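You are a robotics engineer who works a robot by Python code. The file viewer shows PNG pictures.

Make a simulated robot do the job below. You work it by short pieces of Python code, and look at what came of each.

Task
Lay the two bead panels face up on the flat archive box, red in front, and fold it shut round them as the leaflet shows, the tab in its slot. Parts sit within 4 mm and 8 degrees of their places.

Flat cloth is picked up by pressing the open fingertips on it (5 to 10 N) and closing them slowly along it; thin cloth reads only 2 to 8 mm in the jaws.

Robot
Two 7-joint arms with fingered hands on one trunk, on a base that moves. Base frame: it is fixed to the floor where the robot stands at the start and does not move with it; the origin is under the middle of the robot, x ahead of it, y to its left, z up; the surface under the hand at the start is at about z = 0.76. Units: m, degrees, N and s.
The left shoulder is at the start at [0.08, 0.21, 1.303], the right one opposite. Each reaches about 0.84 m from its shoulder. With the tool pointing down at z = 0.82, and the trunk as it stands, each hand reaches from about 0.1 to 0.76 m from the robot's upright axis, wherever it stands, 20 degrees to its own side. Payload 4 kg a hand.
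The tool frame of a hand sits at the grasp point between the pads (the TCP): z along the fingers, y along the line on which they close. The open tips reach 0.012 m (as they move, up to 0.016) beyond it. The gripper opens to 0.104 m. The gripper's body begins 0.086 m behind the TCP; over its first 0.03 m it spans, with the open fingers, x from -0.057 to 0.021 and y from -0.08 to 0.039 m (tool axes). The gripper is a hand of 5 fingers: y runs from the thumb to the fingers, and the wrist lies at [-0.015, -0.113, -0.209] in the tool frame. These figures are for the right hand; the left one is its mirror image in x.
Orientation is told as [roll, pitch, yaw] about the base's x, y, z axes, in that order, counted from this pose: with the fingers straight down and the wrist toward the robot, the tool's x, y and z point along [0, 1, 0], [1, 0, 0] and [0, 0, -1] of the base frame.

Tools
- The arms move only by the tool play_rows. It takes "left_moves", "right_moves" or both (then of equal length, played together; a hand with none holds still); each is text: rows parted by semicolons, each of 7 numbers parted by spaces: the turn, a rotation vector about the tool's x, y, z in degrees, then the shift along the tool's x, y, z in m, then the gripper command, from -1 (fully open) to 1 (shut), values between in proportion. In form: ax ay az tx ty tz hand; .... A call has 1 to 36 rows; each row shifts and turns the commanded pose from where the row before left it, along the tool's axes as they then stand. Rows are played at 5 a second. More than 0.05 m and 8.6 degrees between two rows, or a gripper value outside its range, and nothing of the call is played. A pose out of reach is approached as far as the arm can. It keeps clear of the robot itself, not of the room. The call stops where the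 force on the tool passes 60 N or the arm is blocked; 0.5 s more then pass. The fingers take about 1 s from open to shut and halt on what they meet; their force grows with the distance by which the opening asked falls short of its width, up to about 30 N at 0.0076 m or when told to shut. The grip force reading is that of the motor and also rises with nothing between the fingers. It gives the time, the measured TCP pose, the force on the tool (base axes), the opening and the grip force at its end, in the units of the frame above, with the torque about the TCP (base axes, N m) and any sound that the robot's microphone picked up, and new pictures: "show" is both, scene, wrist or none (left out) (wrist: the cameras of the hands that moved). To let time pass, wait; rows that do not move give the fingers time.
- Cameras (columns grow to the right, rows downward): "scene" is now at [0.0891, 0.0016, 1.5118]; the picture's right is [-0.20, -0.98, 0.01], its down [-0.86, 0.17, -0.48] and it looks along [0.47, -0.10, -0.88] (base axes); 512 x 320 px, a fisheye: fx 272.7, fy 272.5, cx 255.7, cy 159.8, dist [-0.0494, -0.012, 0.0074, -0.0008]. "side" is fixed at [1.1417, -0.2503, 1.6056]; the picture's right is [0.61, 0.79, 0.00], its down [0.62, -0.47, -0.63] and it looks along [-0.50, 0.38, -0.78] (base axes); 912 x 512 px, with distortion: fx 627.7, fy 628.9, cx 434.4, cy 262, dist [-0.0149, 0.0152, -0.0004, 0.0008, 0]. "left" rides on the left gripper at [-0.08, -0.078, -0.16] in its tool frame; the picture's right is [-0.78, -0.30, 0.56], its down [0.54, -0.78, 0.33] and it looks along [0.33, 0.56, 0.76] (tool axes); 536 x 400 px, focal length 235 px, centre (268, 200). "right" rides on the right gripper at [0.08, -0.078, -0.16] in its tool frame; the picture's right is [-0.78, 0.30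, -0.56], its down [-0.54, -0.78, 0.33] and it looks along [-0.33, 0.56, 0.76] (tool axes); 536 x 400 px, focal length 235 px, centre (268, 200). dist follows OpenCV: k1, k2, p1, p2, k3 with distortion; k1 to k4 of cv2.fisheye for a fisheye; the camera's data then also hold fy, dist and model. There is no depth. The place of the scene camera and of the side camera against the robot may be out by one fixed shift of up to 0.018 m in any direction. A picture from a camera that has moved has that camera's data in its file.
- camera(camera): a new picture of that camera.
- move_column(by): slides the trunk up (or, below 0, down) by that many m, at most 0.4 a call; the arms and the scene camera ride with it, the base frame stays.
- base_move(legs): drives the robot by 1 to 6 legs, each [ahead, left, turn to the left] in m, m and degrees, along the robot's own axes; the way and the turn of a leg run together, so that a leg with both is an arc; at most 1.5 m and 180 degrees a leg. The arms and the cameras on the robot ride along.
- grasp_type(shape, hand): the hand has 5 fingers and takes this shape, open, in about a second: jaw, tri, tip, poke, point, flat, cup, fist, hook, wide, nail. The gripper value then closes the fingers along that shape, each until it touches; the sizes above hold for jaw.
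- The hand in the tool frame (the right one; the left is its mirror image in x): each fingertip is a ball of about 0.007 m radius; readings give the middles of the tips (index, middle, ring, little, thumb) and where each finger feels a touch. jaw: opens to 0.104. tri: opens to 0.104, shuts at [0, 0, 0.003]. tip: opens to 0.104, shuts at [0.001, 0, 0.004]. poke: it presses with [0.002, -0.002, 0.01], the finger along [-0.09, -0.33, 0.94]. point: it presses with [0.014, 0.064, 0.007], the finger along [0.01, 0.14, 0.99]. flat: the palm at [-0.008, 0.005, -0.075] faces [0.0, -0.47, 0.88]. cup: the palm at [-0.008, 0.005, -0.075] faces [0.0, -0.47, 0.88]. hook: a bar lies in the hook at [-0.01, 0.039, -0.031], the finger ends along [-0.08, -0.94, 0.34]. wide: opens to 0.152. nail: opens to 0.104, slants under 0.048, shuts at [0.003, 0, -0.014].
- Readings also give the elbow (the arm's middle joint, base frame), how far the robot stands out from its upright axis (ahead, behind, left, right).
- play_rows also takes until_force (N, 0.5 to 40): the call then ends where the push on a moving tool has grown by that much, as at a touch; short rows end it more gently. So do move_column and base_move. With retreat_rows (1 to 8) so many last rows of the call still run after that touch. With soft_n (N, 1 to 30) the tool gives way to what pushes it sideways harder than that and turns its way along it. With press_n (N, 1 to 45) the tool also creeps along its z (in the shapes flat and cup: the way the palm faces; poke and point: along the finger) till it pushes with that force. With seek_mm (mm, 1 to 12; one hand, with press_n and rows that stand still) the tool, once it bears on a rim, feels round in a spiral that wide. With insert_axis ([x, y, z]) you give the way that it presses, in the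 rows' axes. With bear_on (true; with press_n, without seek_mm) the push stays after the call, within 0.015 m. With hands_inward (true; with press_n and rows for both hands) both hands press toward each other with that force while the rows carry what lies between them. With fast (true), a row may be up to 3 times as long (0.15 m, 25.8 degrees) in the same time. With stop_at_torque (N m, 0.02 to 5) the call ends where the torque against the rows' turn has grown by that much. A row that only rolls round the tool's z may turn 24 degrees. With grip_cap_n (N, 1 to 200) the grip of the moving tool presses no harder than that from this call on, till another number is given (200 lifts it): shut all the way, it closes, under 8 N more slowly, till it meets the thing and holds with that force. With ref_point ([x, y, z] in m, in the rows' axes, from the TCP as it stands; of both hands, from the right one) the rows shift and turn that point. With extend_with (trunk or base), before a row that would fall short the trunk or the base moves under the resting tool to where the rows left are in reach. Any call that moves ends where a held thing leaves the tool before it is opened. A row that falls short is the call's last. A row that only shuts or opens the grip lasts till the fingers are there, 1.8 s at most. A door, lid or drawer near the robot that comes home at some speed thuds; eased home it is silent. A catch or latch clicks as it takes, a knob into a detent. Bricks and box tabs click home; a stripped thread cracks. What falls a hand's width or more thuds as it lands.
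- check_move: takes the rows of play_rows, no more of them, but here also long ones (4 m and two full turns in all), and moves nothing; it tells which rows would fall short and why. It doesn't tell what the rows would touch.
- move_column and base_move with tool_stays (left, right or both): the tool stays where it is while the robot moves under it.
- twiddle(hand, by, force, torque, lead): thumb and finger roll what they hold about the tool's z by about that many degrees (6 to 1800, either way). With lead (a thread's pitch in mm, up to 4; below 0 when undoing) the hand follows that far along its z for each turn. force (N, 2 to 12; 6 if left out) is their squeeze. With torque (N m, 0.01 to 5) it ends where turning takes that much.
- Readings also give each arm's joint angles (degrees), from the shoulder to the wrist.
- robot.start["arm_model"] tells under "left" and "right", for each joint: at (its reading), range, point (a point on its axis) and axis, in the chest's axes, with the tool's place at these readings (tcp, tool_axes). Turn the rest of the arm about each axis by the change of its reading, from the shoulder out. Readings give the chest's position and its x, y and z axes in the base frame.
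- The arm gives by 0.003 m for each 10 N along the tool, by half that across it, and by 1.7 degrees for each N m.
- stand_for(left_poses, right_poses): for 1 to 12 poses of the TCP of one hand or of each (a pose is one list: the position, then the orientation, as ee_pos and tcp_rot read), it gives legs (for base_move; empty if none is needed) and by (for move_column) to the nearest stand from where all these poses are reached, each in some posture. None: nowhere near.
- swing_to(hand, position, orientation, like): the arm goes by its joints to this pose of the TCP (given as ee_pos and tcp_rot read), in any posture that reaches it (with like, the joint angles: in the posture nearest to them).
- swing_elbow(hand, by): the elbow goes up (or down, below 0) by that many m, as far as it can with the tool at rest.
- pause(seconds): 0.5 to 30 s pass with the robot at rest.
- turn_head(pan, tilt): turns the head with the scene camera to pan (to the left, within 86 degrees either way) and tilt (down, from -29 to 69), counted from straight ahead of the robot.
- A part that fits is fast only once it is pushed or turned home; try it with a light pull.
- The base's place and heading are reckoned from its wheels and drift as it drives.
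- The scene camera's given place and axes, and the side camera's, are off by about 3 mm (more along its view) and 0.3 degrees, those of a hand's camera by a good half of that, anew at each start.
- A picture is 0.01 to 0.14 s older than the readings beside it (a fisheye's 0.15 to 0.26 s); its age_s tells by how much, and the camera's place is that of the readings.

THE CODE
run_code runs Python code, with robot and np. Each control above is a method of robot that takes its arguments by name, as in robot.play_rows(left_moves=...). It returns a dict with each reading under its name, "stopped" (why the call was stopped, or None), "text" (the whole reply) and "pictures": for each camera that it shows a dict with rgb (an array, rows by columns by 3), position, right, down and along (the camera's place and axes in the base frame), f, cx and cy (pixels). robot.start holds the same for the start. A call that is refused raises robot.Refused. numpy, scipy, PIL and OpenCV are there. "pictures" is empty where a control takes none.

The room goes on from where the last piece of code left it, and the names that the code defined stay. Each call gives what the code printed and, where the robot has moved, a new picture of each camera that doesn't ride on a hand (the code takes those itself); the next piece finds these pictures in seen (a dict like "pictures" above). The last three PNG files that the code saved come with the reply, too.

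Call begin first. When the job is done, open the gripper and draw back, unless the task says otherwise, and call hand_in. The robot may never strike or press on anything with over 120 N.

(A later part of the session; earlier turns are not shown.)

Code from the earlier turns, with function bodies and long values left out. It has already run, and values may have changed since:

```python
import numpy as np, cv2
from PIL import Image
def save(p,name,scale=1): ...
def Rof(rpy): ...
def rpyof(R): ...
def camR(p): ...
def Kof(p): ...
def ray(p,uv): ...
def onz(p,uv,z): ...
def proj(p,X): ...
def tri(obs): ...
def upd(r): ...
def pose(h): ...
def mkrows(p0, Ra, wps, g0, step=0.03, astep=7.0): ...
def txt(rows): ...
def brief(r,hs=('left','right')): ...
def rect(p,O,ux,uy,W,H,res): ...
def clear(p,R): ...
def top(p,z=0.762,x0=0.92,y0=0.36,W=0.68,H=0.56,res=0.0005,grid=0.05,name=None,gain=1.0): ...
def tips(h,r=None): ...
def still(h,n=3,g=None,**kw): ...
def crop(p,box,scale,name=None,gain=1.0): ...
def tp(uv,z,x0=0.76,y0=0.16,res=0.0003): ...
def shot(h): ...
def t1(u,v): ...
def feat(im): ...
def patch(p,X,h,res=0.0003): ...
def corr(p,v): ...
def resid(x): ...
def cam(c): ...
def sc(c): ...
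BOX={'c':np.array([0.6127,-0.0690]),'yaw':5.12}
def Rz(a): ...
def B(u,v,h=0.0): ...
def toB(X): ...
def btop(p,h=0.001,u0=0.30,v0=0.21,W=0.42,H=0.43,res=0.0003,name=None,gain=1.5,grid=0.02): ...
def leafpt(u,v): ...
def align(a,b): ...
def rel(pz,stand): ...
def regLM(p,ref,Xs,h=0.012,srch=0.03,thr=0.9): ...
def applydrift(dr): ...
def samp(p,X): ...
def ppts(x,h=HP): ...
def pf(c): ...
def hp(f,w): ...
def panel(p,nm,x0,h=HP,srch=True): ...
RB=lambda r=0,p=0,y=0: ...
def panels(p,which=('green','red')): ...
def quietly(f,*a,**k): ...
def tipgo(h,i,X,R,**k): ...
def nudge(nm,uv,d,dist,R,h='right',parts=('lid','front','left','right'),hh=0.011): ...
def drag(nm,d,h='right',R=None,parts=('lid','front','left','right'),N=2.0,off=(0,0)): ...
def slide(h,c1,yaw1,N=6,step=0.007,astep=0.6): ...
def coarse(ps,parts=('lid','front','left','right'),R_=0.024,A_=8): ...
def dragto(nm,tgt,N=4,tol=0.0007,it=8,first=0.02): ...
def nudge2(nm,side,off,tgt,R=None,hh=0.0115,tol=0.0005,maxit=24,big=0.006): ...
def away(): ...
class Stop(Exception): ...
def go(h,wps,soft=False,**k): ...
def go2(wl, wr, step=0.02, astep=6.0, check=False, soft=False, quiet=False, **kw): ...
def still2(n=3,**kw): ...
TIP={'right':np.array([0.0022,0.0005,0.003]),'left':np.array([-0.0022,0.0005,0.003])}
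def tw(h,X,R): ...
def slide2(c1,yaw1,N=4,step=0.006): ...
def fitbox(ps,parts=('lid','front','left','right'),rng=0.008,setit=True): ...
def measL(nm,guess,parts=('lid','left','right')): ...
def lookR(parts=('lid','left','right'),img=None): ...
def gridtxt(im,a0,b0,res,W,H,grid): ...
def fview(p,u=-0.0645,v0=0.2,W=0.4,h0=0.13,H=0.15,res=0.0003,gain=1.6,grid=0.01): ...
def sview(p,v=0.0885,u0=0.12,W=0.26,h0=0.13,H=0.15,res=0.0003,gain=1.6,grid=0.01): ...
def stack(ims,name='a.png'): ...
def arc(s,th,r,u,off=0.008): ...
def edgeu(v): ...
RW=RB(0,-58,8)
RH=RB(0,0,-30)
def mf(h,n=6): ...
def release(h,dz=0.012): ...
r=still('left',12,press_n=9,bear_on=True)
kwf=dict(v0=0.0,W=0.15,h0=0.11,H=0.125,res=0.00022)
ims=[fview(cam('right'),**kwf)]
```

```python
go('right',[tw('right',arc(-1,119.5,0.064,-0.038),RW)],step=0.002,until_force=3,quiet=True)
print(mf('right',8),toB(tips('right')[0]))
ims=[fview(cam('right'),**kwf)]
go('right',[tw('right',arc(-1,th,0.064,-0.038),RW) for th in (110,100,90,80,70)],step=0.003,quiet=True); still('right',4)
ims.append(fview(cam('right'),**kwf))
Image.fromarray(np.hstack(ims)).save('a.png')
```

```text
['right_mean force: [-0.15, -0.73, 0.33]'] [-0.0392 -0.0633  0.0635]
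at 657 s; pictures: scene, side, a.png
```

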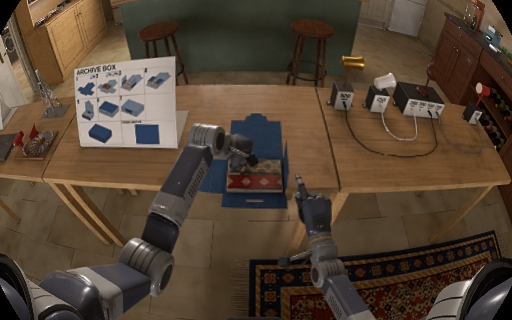

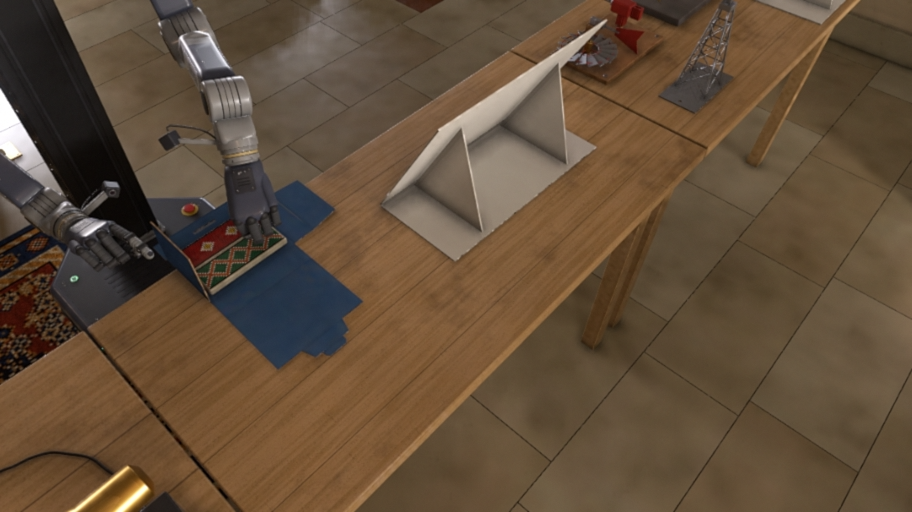

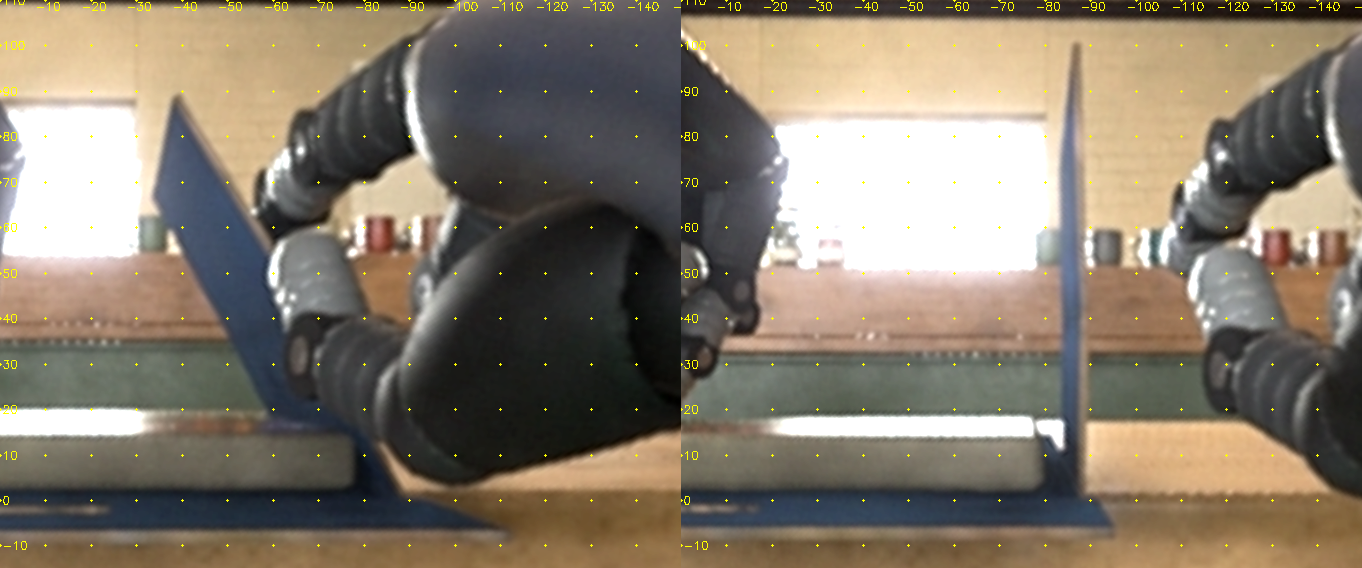

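```python
release('left'); p,R=pose('left')
go('left',[(p+[0,0,0.08],R),(B(0.03,0.115,0.14),RB(-10,0,-5))],quiet=True); still('left',2)
pl=cam('left'); fitbox(pl,('lid','left')); panels(pl); print(BOX,edgeu(0.14))
btop(pl,h=0.001,u0=0.10,v0=0.24,W=0.40,H=0.22,res=0.0003,grid=0.01,name='a.png')
go('right',[tw('right',B(-0.10,-0.15,0.08),RW),(B(-0.12,-0.15,0.16),RB(0,-20,10))],step=0.02,astep=4,quiet=True)
upd(robot.grasp_type(shape='poke',hand='right')); TIP['right']=np.array([0.0022,0.0005,0.003])
go('left',[(B(-0.13,0.18,0.10),RB(0,-25,-8))],quiet=True)
r=upd(robot.grasp_type(shape='point',hand='left')); r=still('left',3,-1); print(r['left_fingertips']); TIP['left']=np.array([-0.0125,0.0620,0.002])
RWL=RB(0,-58,-8)
r=go('left',[tw('left',B(-0.11,0.16,0.05),RWL),tw('left',B(-0.10,0.145,-0.016),RWL)],step=0.02,astep=4); print(r['left_joint angles'])
RHR=RB(0,0,15)
go('right',[tw('right',B(-0.01,-0.012,0.15),RHR),tw('right',B(0.020,-0.012,0.07),RHR),tw('right',B(0.020,-0.012,0.025),RHR)],step=0.012,until_force=3)
r=still('right',12,press_n=9,bear_on=True); print(toB(tips('right')[0]),r['right_wrist_force'],toB(tips('left')[0]))
```

```text
box fit n 122 nu 32 du,dv mm [-1.  -0.7] dyaw 0.29 res 0.15
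green [29.   0.   0.8] 0.96
red [-28.8  -0.4   1. ] 0.98
{'c': array([ 0.363 , -0.1151]), 'yaw': np.float64(9.098156817547034)} -0.043891471084369006
[[-0.0125, 0.0601, 0.0035], [0.0104, -0.0067, -0.0569], [0.0257, -0.0087, -0.0627], [0.0371, -0.0103, -0.0673], [-0.0181, 0.0311, -0.0273]]
t 675.7 stopped: None
  left [0.2074, 0.0232, 0.6937] [0.2, -58.3, 1.5] F [0.1, -0.6, 0.2] M [0.0, -0.02, -0.03] w 0.0001 gf 0.0
  >> left joints allow a turn about the tool's z of: [90.0, -160.0]
  >> stops so far: 1
[-75.4, -18.5, 38.1, 58.4, 39.4, 53.0, -17.5]
t 688.9 stopped: None
  right [0.3832, -0.1273, 0.7889] [-0.1, 0.2, 24.1] F [1.1, -0.5, 0.0] M [0.02, 0.03, 0.04] w 0.0 gf 0.0
  >> right joints allow a turn about the tool's z of: [80.0, -80.0]
  >> stops so far: 1
[ 0.0164 -0.0144  0.0208] [0.4, 1.3, 9.6] [-0.0995  0.1441 -0.0177]
at 692 s; pictures: scene, side, a.png
```

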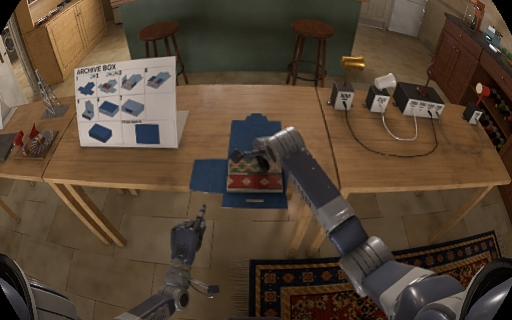

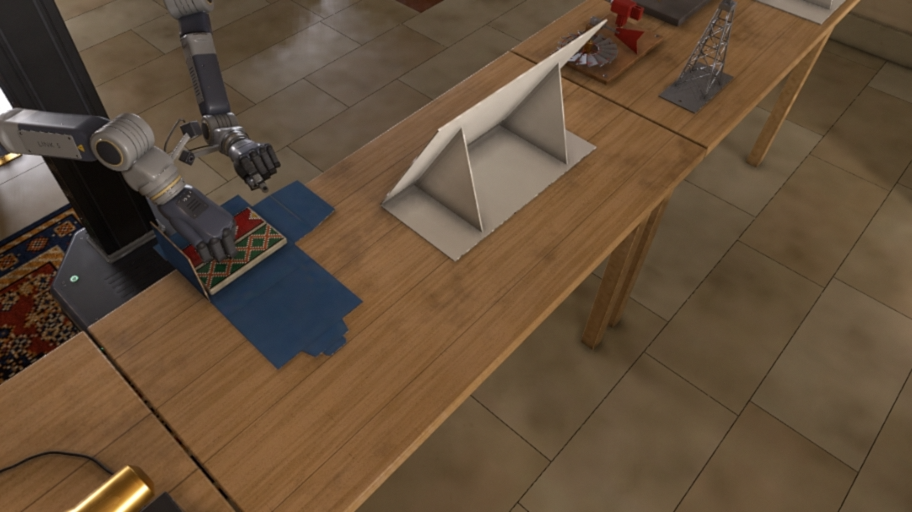

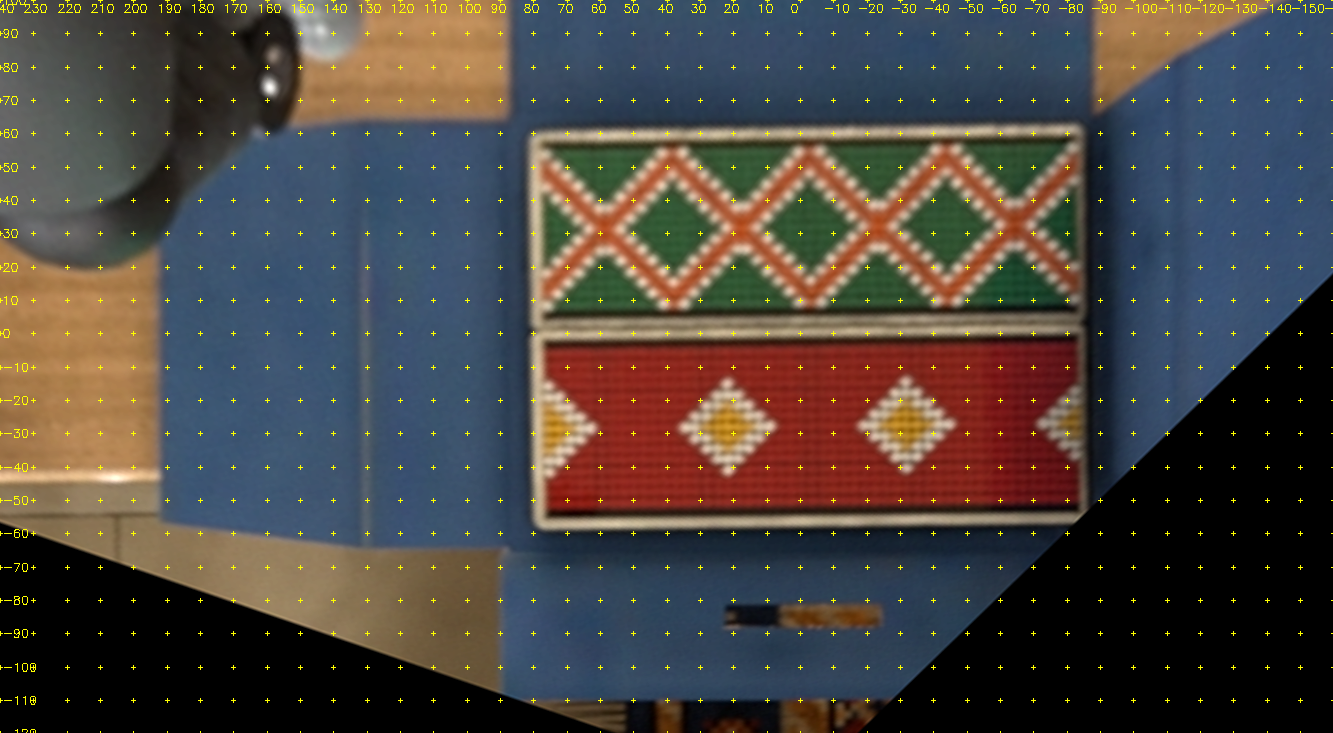

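```python
path=[tw('left',B(-0.054,0.141,-0.015),RWL)]+[tw('left',arc(1,th,0.056,-0.045),RWL) for th in (0,30,60,90,118)]
go('left',path,check=True)
go('left',[tw('left',B(-0.068,0.141,-0.015),RWL),tw('left',B(-0.0535,0.141,-0.015),RWL)],step=0.005,until_force=3)
go('left',[tw('left',arc(1,th,0.053,-0.0535),RWL) for th in (0,8,16,22)],step=0.003,until_force=6,quiet=True)
print(mf('left'),toB(tips('left')[0]))
kwl=dict(v0=0.15,W=0.15,h0=0.11,H=0.125,res=0.00022)
ims=[fview(cam('left'),**kwl)]
go('left',[tw('left',arc(1,th,r_,u_),RWL) for th,r_,u_ in ((30,0.055,-0.046),(45,0.058,-0.040))],step=0.003,until_force=6,quiet=True)
print(mf('left'),toB(tips('left')[0]))
ims.append(fview(cam('left'),**kwl)); Image.fromarray(np.hstack(ims)).save('a.png')
```

```text
every row is in reach
left fingertips at the last pose, as now bent (base frame): [[0.307, -0.054, 0.811], [0.221, -0.032, 0.787], [0.214, -0.018, 0.788], [0.21, -0.006, 0.79], [0.267, -0.06, 0.803]]
t 694.0 stopped: None
  left [0.2527, 0.0267, 0.6931] [-0.2, -57.8, 1.2] F [-0.7, 0.9, 1.0] M [-0.02, -0.02, 0.03] w 0.0001 gf 0.1
  >> right_still pressing with: 9
  >> right_touch: [[0.0055, 0.0035, 0.01], -, -, -, -]
  >> left joints allow a turn about the tool's z of: [100.0, -290.0]
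  >> stops so far: 1
['left_mean force: [-0.87, 0.57, -1.17]'] [-0.054   0.1395  0.0165]
['left_mean force: [-0.67, 1.09, -0.4]'] [-0.0421  0.1355  0.0367]
at 702 s; pictures: scene, side, a.png
```

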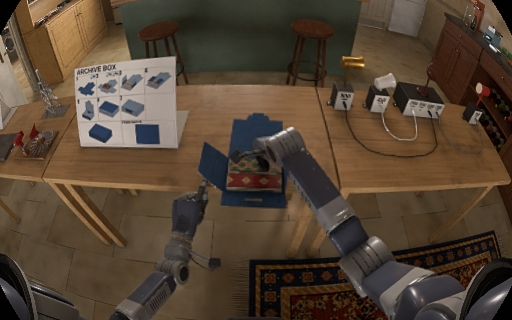

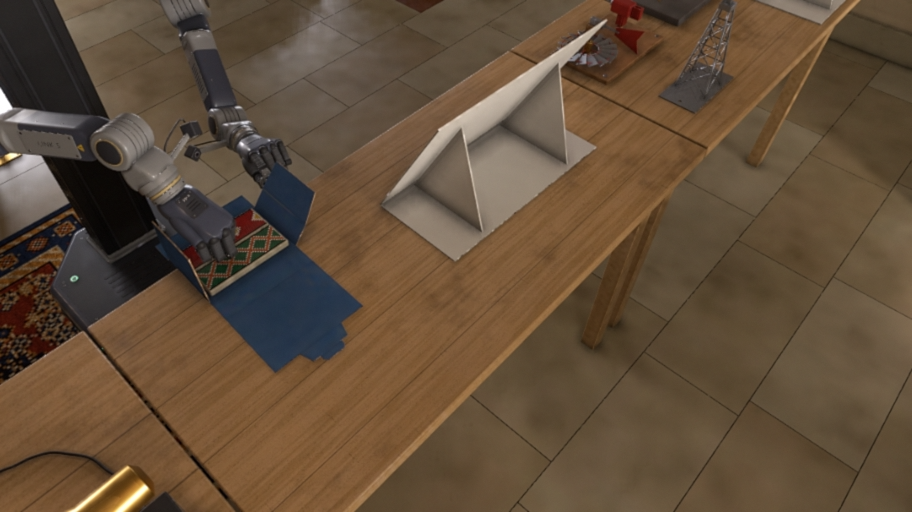

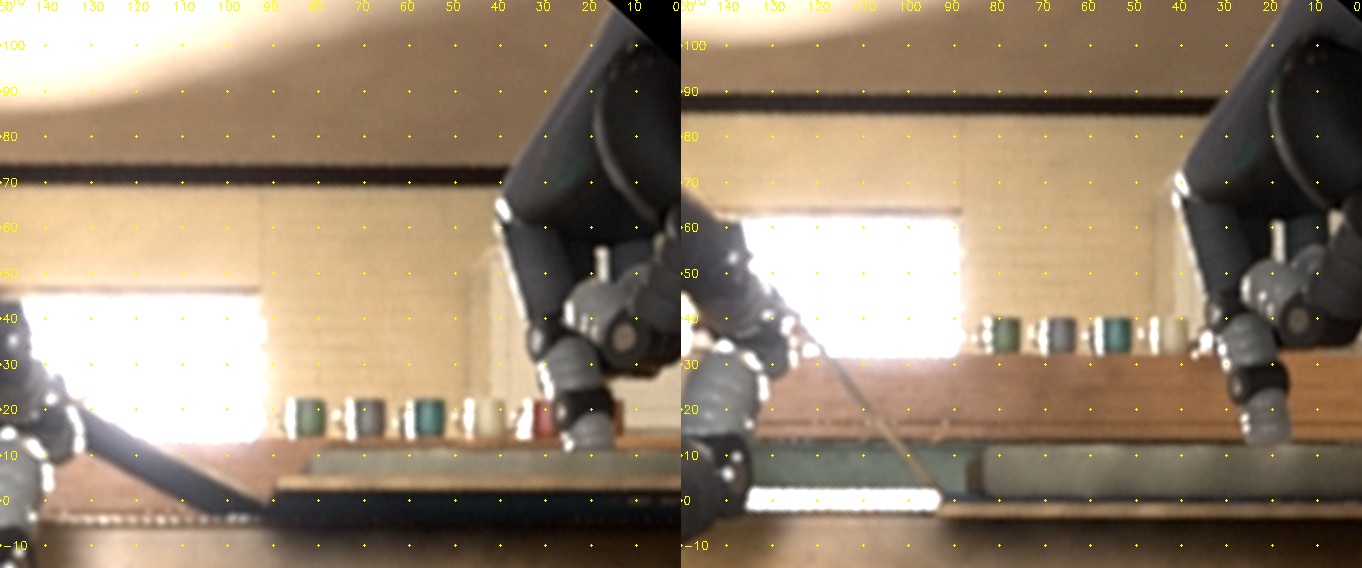

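```python
pr=cam('right'); ds=cam('side'); fitbox(ds,('lid',),setit=False); fitbox(pr,('lid','front')); panels(pr); print(BOX)
go('left',[tw('left',arc(1,th,0.062,-0.038),RWL) for th in (52,62,72,82,92,102,109)],step=0.003,until_force=5,quiet=True)
print(mf('left'),toB(tips('left')[0]))
pr=cam('right'); fitbox(pr,('lid','front'))
Image.fromarray(fview(cam('left'),**kwl)).save('a.png'); save(pr,'b.png',1.5)
```

```text
box fit n 80 nu 8 du,dv mm [6.9 2.9] dyaw -1.73 res 0.08
box fit n 46 nu 8 du,dv mm [3.2 3.3] dyaw -1.47 res 0.04
green [30.1 -0.8  0.4] 0.71
red [-27.9  -0.9   0.7] 0.88
{'c': array([ 0.3657, -0.1113]), 'yaw': np.float64(7.625295029058155)}
['left_mean force: [-0.01, 1.04, 0.19]'] [-0.0388  0.0741  0.0625]
box fit n 46 nu 11 du,dv mm [ 0.4 -0. ] dyaw -0.14 res 0.12
at 709 s; pictures: scene, side, a.png, b.png
```

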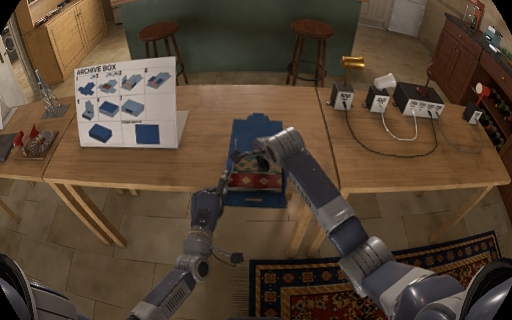

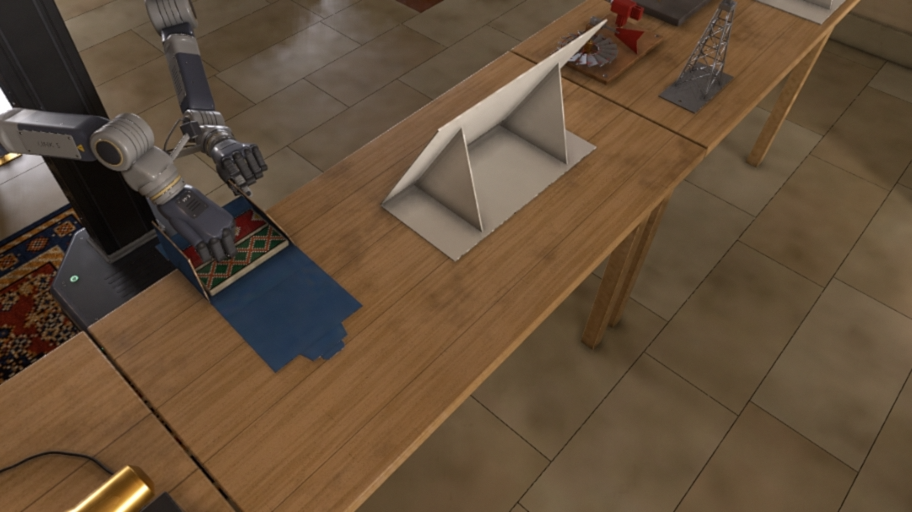

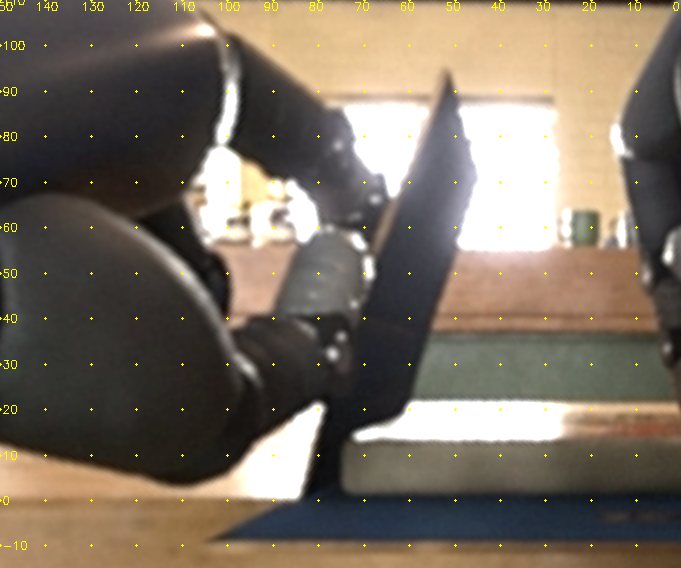

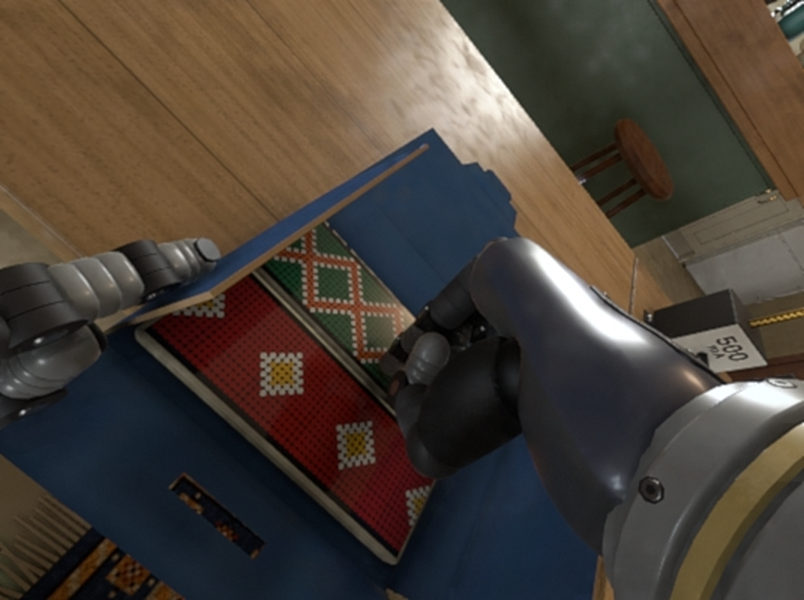

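```python
go('left',[tw('left',arc(1,114,0.063,-0.038),RWL),tw('left',arc(1,118.5,0.064,-0.038),RWL)],step=0.002,until_force=3,quiet=True)
print(mf('left',8),toB(tips('left')[0]))
ims=[fview(cam('left'),**kwl)]
go('left',[tw('left',arc(1,th,0.064,-0.038),RWL) for th in (110,100,90,80,70)],step=0.003,quiet=True); still('left',4)
ims.append(fview(cam('left'),**kwl))
Image.fromarray(np.hstack(ims)).save('a.png')
pr=cam('right'); fitbox(pr,('lid','front')); panels(pr)
```

```text
['left_mean force: [-0.25, 1.19, 0.01]'] [-0.04    0.0639  0.0626]
box fit n 49 nu 12 du,dv mm [-0.2 -0.5] dyaw 0.17 res 0.06
green [29.7 -0.3  0.5] 0.7
red [-28.3  -0.5   0.8] 0.88
at 718 s; pictures: scene, side, a.png
```

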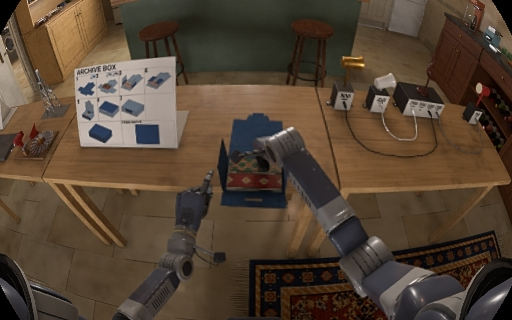

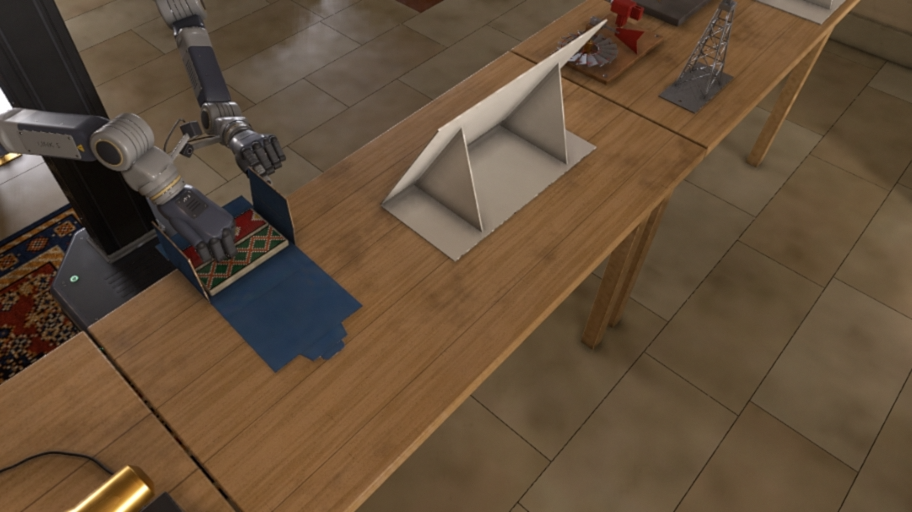

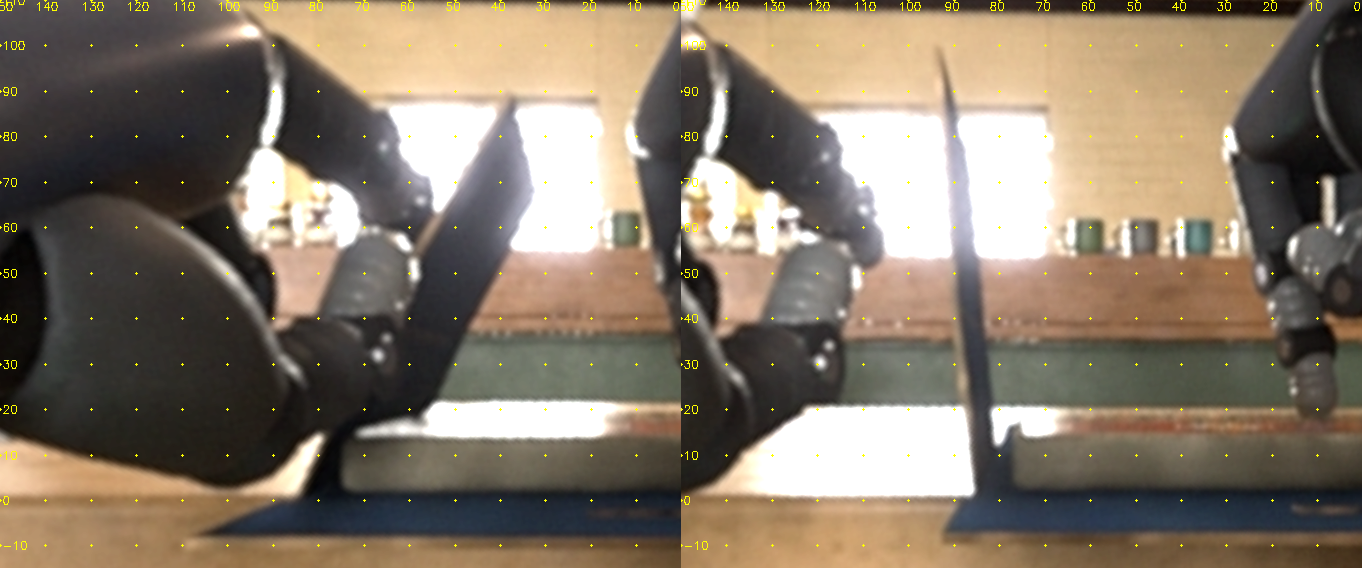

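```python
go('left',[tw('left',arc(1,th,0.064,-0.038),RWL) for th in (85,100,112,118,122.5)],step=0.002,until_force=3,quiet=True)
print(mf('left',8),toB(tips('left')[0]))
ims=[fview(cam('left'),**kwl)]
go('left',[tw('left',arc(1,th,0.064,-0.038),RWL) for th in (110,100,90,80,70)],step=0.003,quiet=True); still('left',4)
ims.append(fview(cam('left'),**kwl))
Image.fromarray(np.hstack(ims)).save('a.png')
pr=cam('right'); fitbox(pr,('lid','front')); panels(pr)
```

```text
['left_mean force: [-0.58, 2.52, 0.67]'] [-0.0381  0.0602  0.0608]
box fit n 47 nu 11 du,dv mm [0.1 0. ] dyaw 0.01 res 0.04
green [29.7 -0.3  0.5] 0.71
red [-28.4  -0.4   0.7] 0.88
at 732 s; pictures: scene, side, a.png
```

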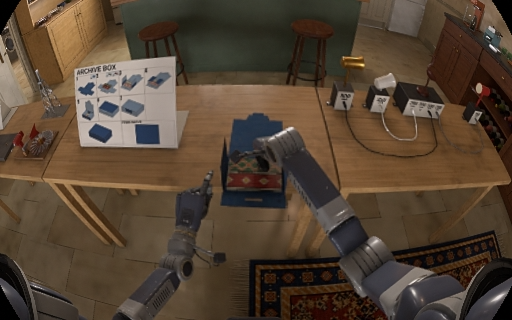

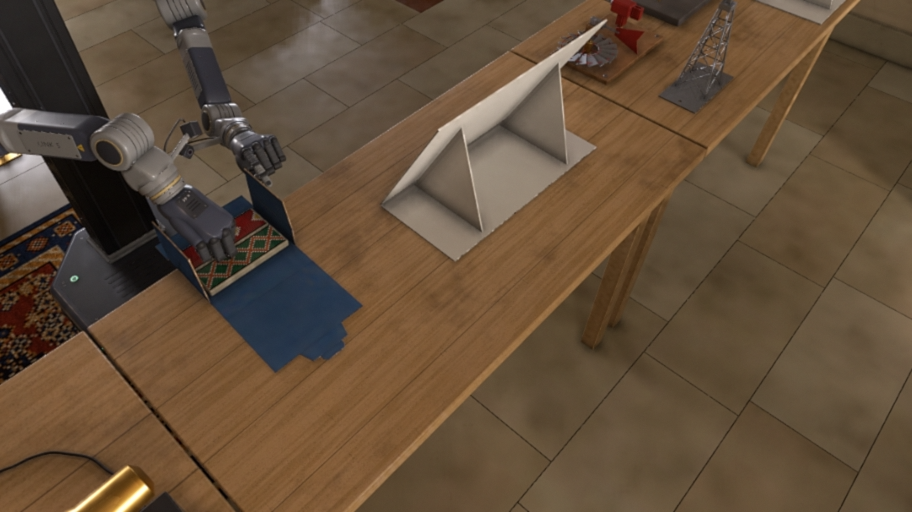

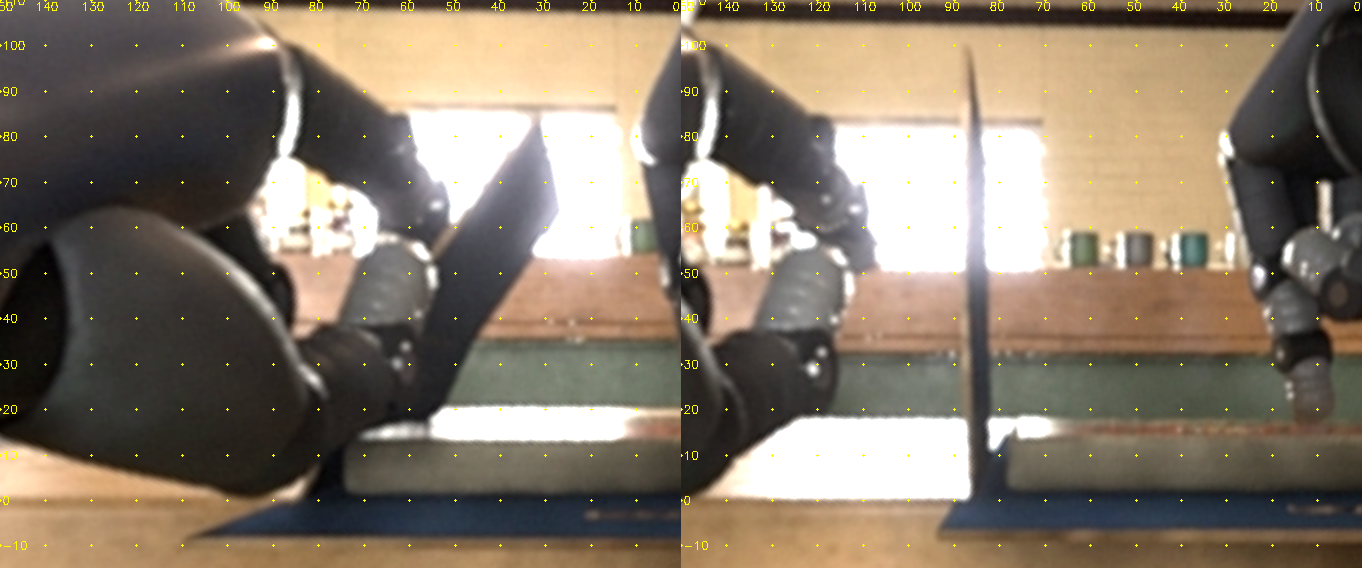

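```python
def edgeC(s,th,ph,n,u=-0.040,v0=0.0875,pen=0.0):
    t,f,n=np.radians([th,th+ph,n]); rr=0.007-pen
    return B(u,s*(v0+0.043*np.cos(t)+0.0608*np.cos(f)-rr*np.sin(n)),0.0005+0.043*np.sin(t)+0.0608*np.sin(f)+rr*np.cos(n))
go('left',[tw('left',B(-0.040,0.118,0.120),RWL),tw('left',B(-0.040,0.0865,0.120),RWL)],step=0.008,quiet=True); still('left',2)
go('left',[tw('left',B(-0.040,0.0865,0.1135),RWL)],step=0.002,quiet=True); still('left',2)
print(toB(tips('left')[0]))
kwl=dict(v0=0.14,W=0.14,h0=0.135,H=0.145,res=0.0002)
pl=cam('left'); Image.fromarray(np.hstack([fview(pl,u=-0.045,**kwl),fview(pl,**kwl)])).save('a.png'); save(cam('right'),'b.png',1.5)
```

```text
[-0.041   0.0845  0.1132]
at 738 s; pictures: scene, side, a.png, b.png
```

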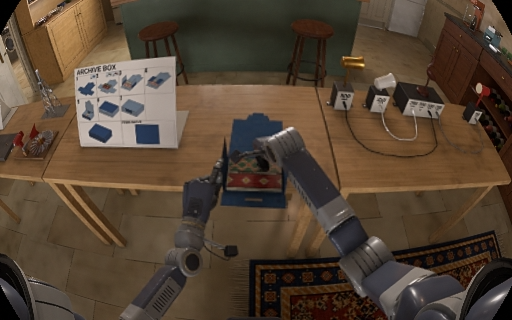

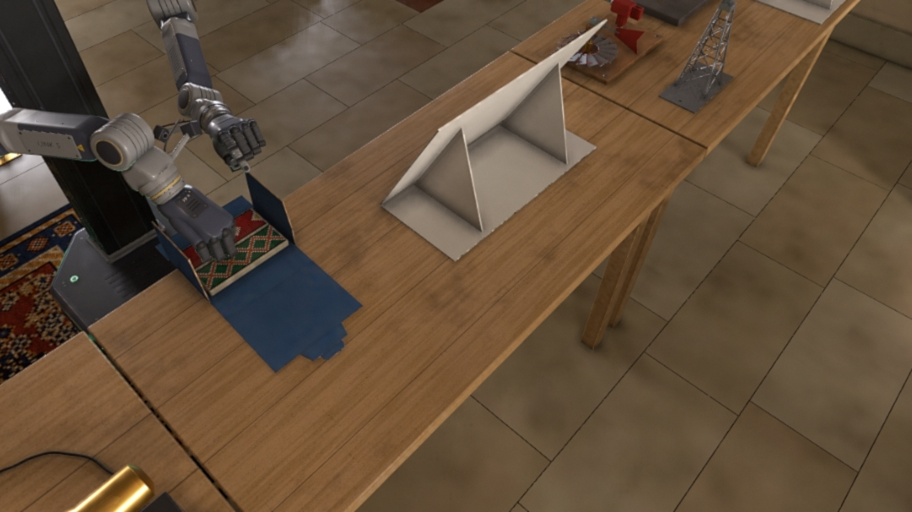

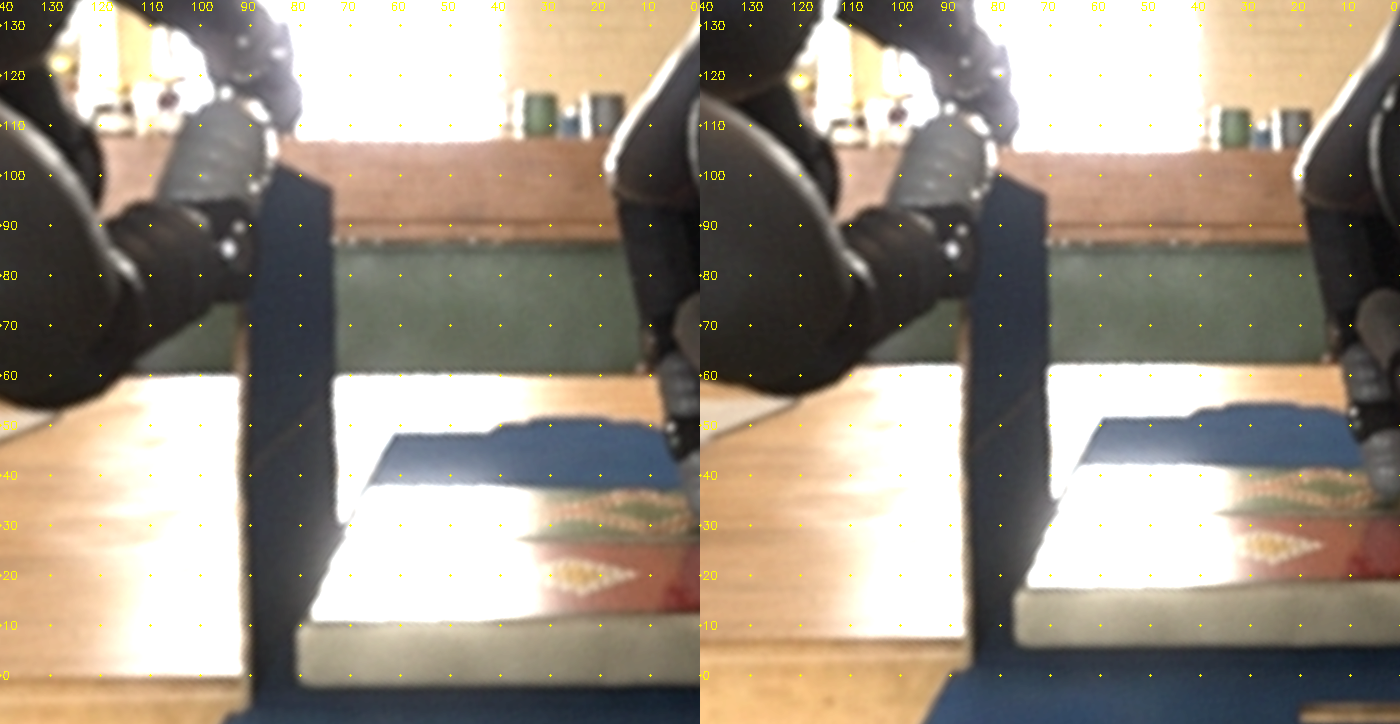

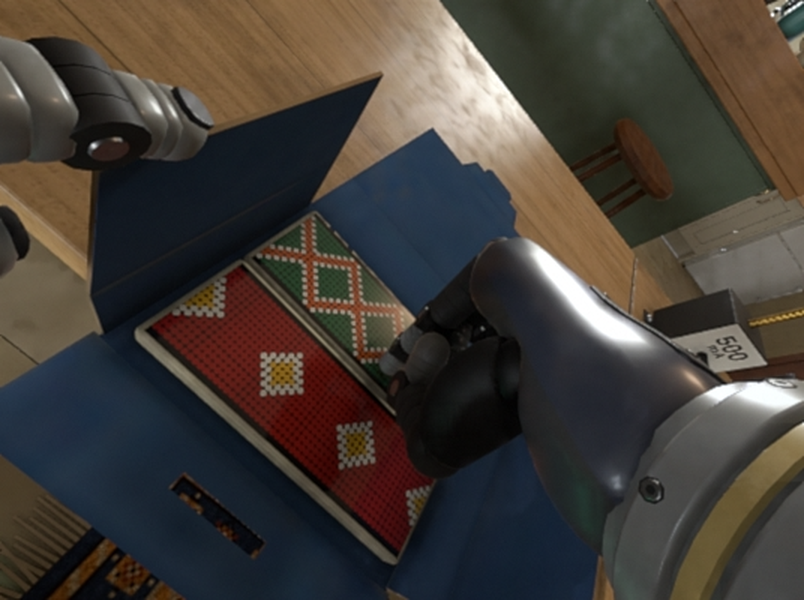

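```python
go('left',[tw('left',B(-0.040,0.0865,0.1080),RWL)],step=0.0015,quiet=True); print(mf('left',4),toB(tips('left')[0]))
dz=np.array([0,0,-0.0025])
ims=[]
for seq in ([(96,7),(100,14)],[(101,22),(100,30),(99,40)]):
    go('left',[tw('left',edgeC(1,th,ph,0)+dz,RWL) for th,ph in seq],step=0.002,quiet=True); print(mf('left',4),toB(tips('left')[0]))
    ims.append(fview(cam('left'),u=-0.058,**kwl))
Image.fromarray(np.hstack(ims)).save('a.png'); save(cam('right'),'b.png',1.5)
```

```text
['left_mean force: [-0.19, -0.2, -0.14]'] [-0.0422  0.0861  0.1113]
['left_mean force: [0.44, 0.3, 0.04]'] [-0.0422  0.053   0.1027]
['left_mean force: [0.06, -0.14, 0.08]'] [-0.0427  0.0336  0.0911]
at 750 s; pictures: scene, side, a.png, b.png
```

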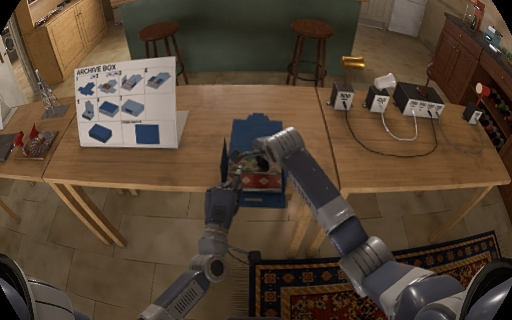

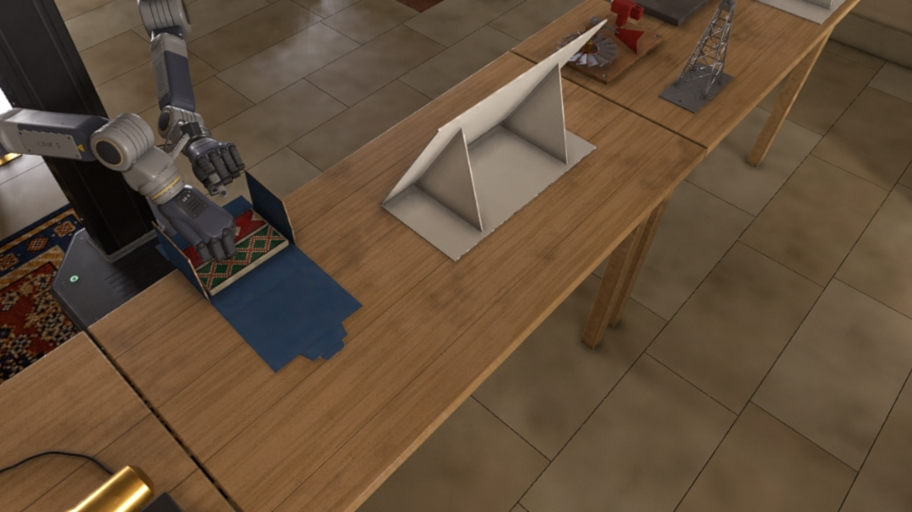

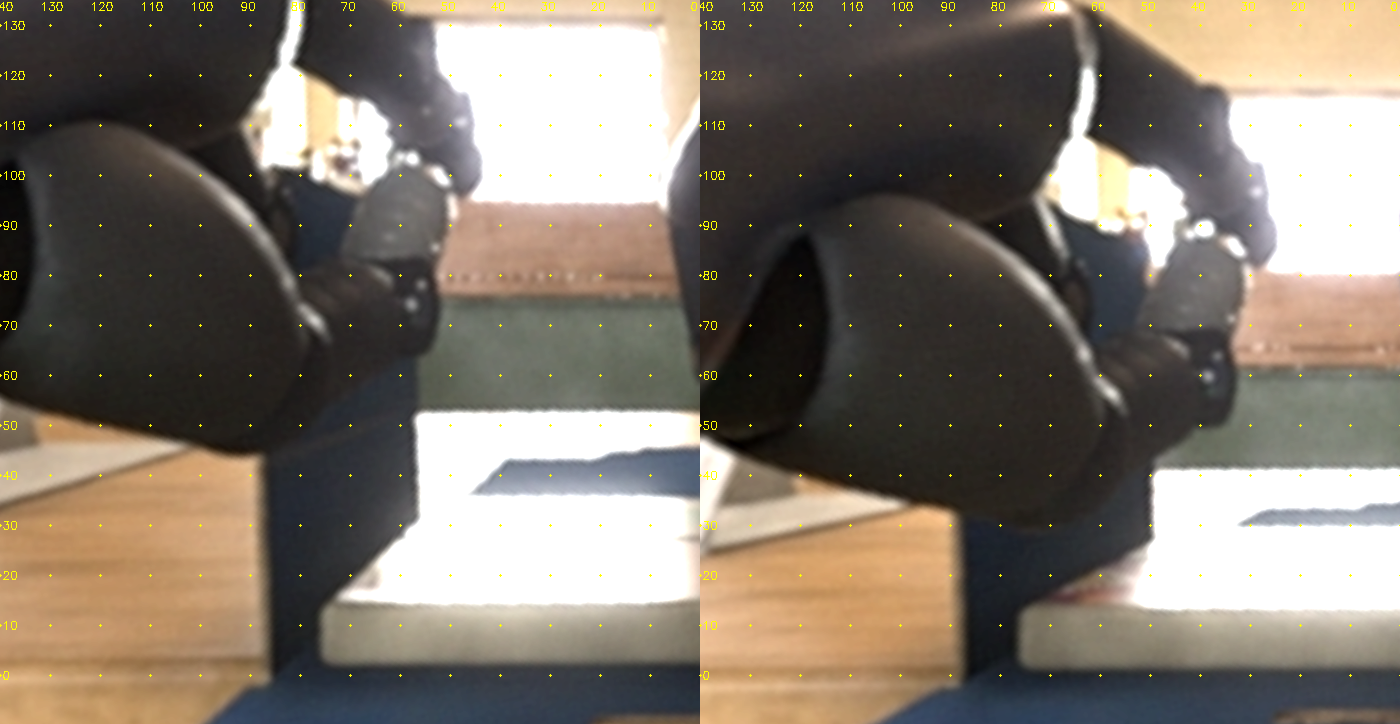

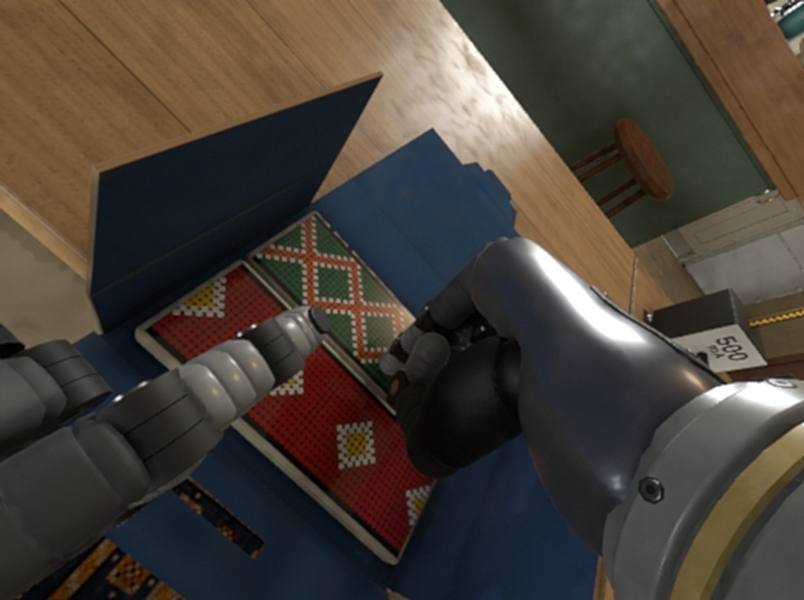

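```python
def tcpTip(h): p,R=pose(h); return toB(p+R@TIP[h])
go('left',[tw('left',B(-0.040,0.035,0.122),RWL),tw('left',B(-0.038,0.0870,0.122),RWL),tw('left',B(-0.038,0.0870,0.114),RWL)],step=0.006,quiet=True); still('left',2)
r=go('left',[tw('left',B(-0.038,0.0870,0.100),RWL)],step=0.001,until_force=2.0); print(tcpTip('left'),mf('left',4),toB(tips('left')[0]))
pl=cam('left'); Image.fromarray(fview(pl,u=-0.042,**kwl)).save('a.png'); save(cam('right'),'b.png',1.5)
```

```text
t 757.9 stopped: None
  left [0.2836, -0.0196, 0.8111] [0.0, -57.9, 0.7] F [-0.2, 0.1, 0.8] M [0.01, 0.02, -0.02] w 0.0005 gf 0.0
  >> right_still pressing with: 9
  >> right_touch: [[0.0028, 0.0068, 0.0109], -, -, -, -]
  >> left joints allow a turn about the tool's z of: [60.0, -290.0]
  >> stops so far: 1
[-0.0366  0.0858  0.1016] ['left_mean force: [-0.09, -0.04, -0.17]'] [-0.0386  0.0842  0.103 ]
at 759 s; pictures: scene, side, a.png, b.png
```

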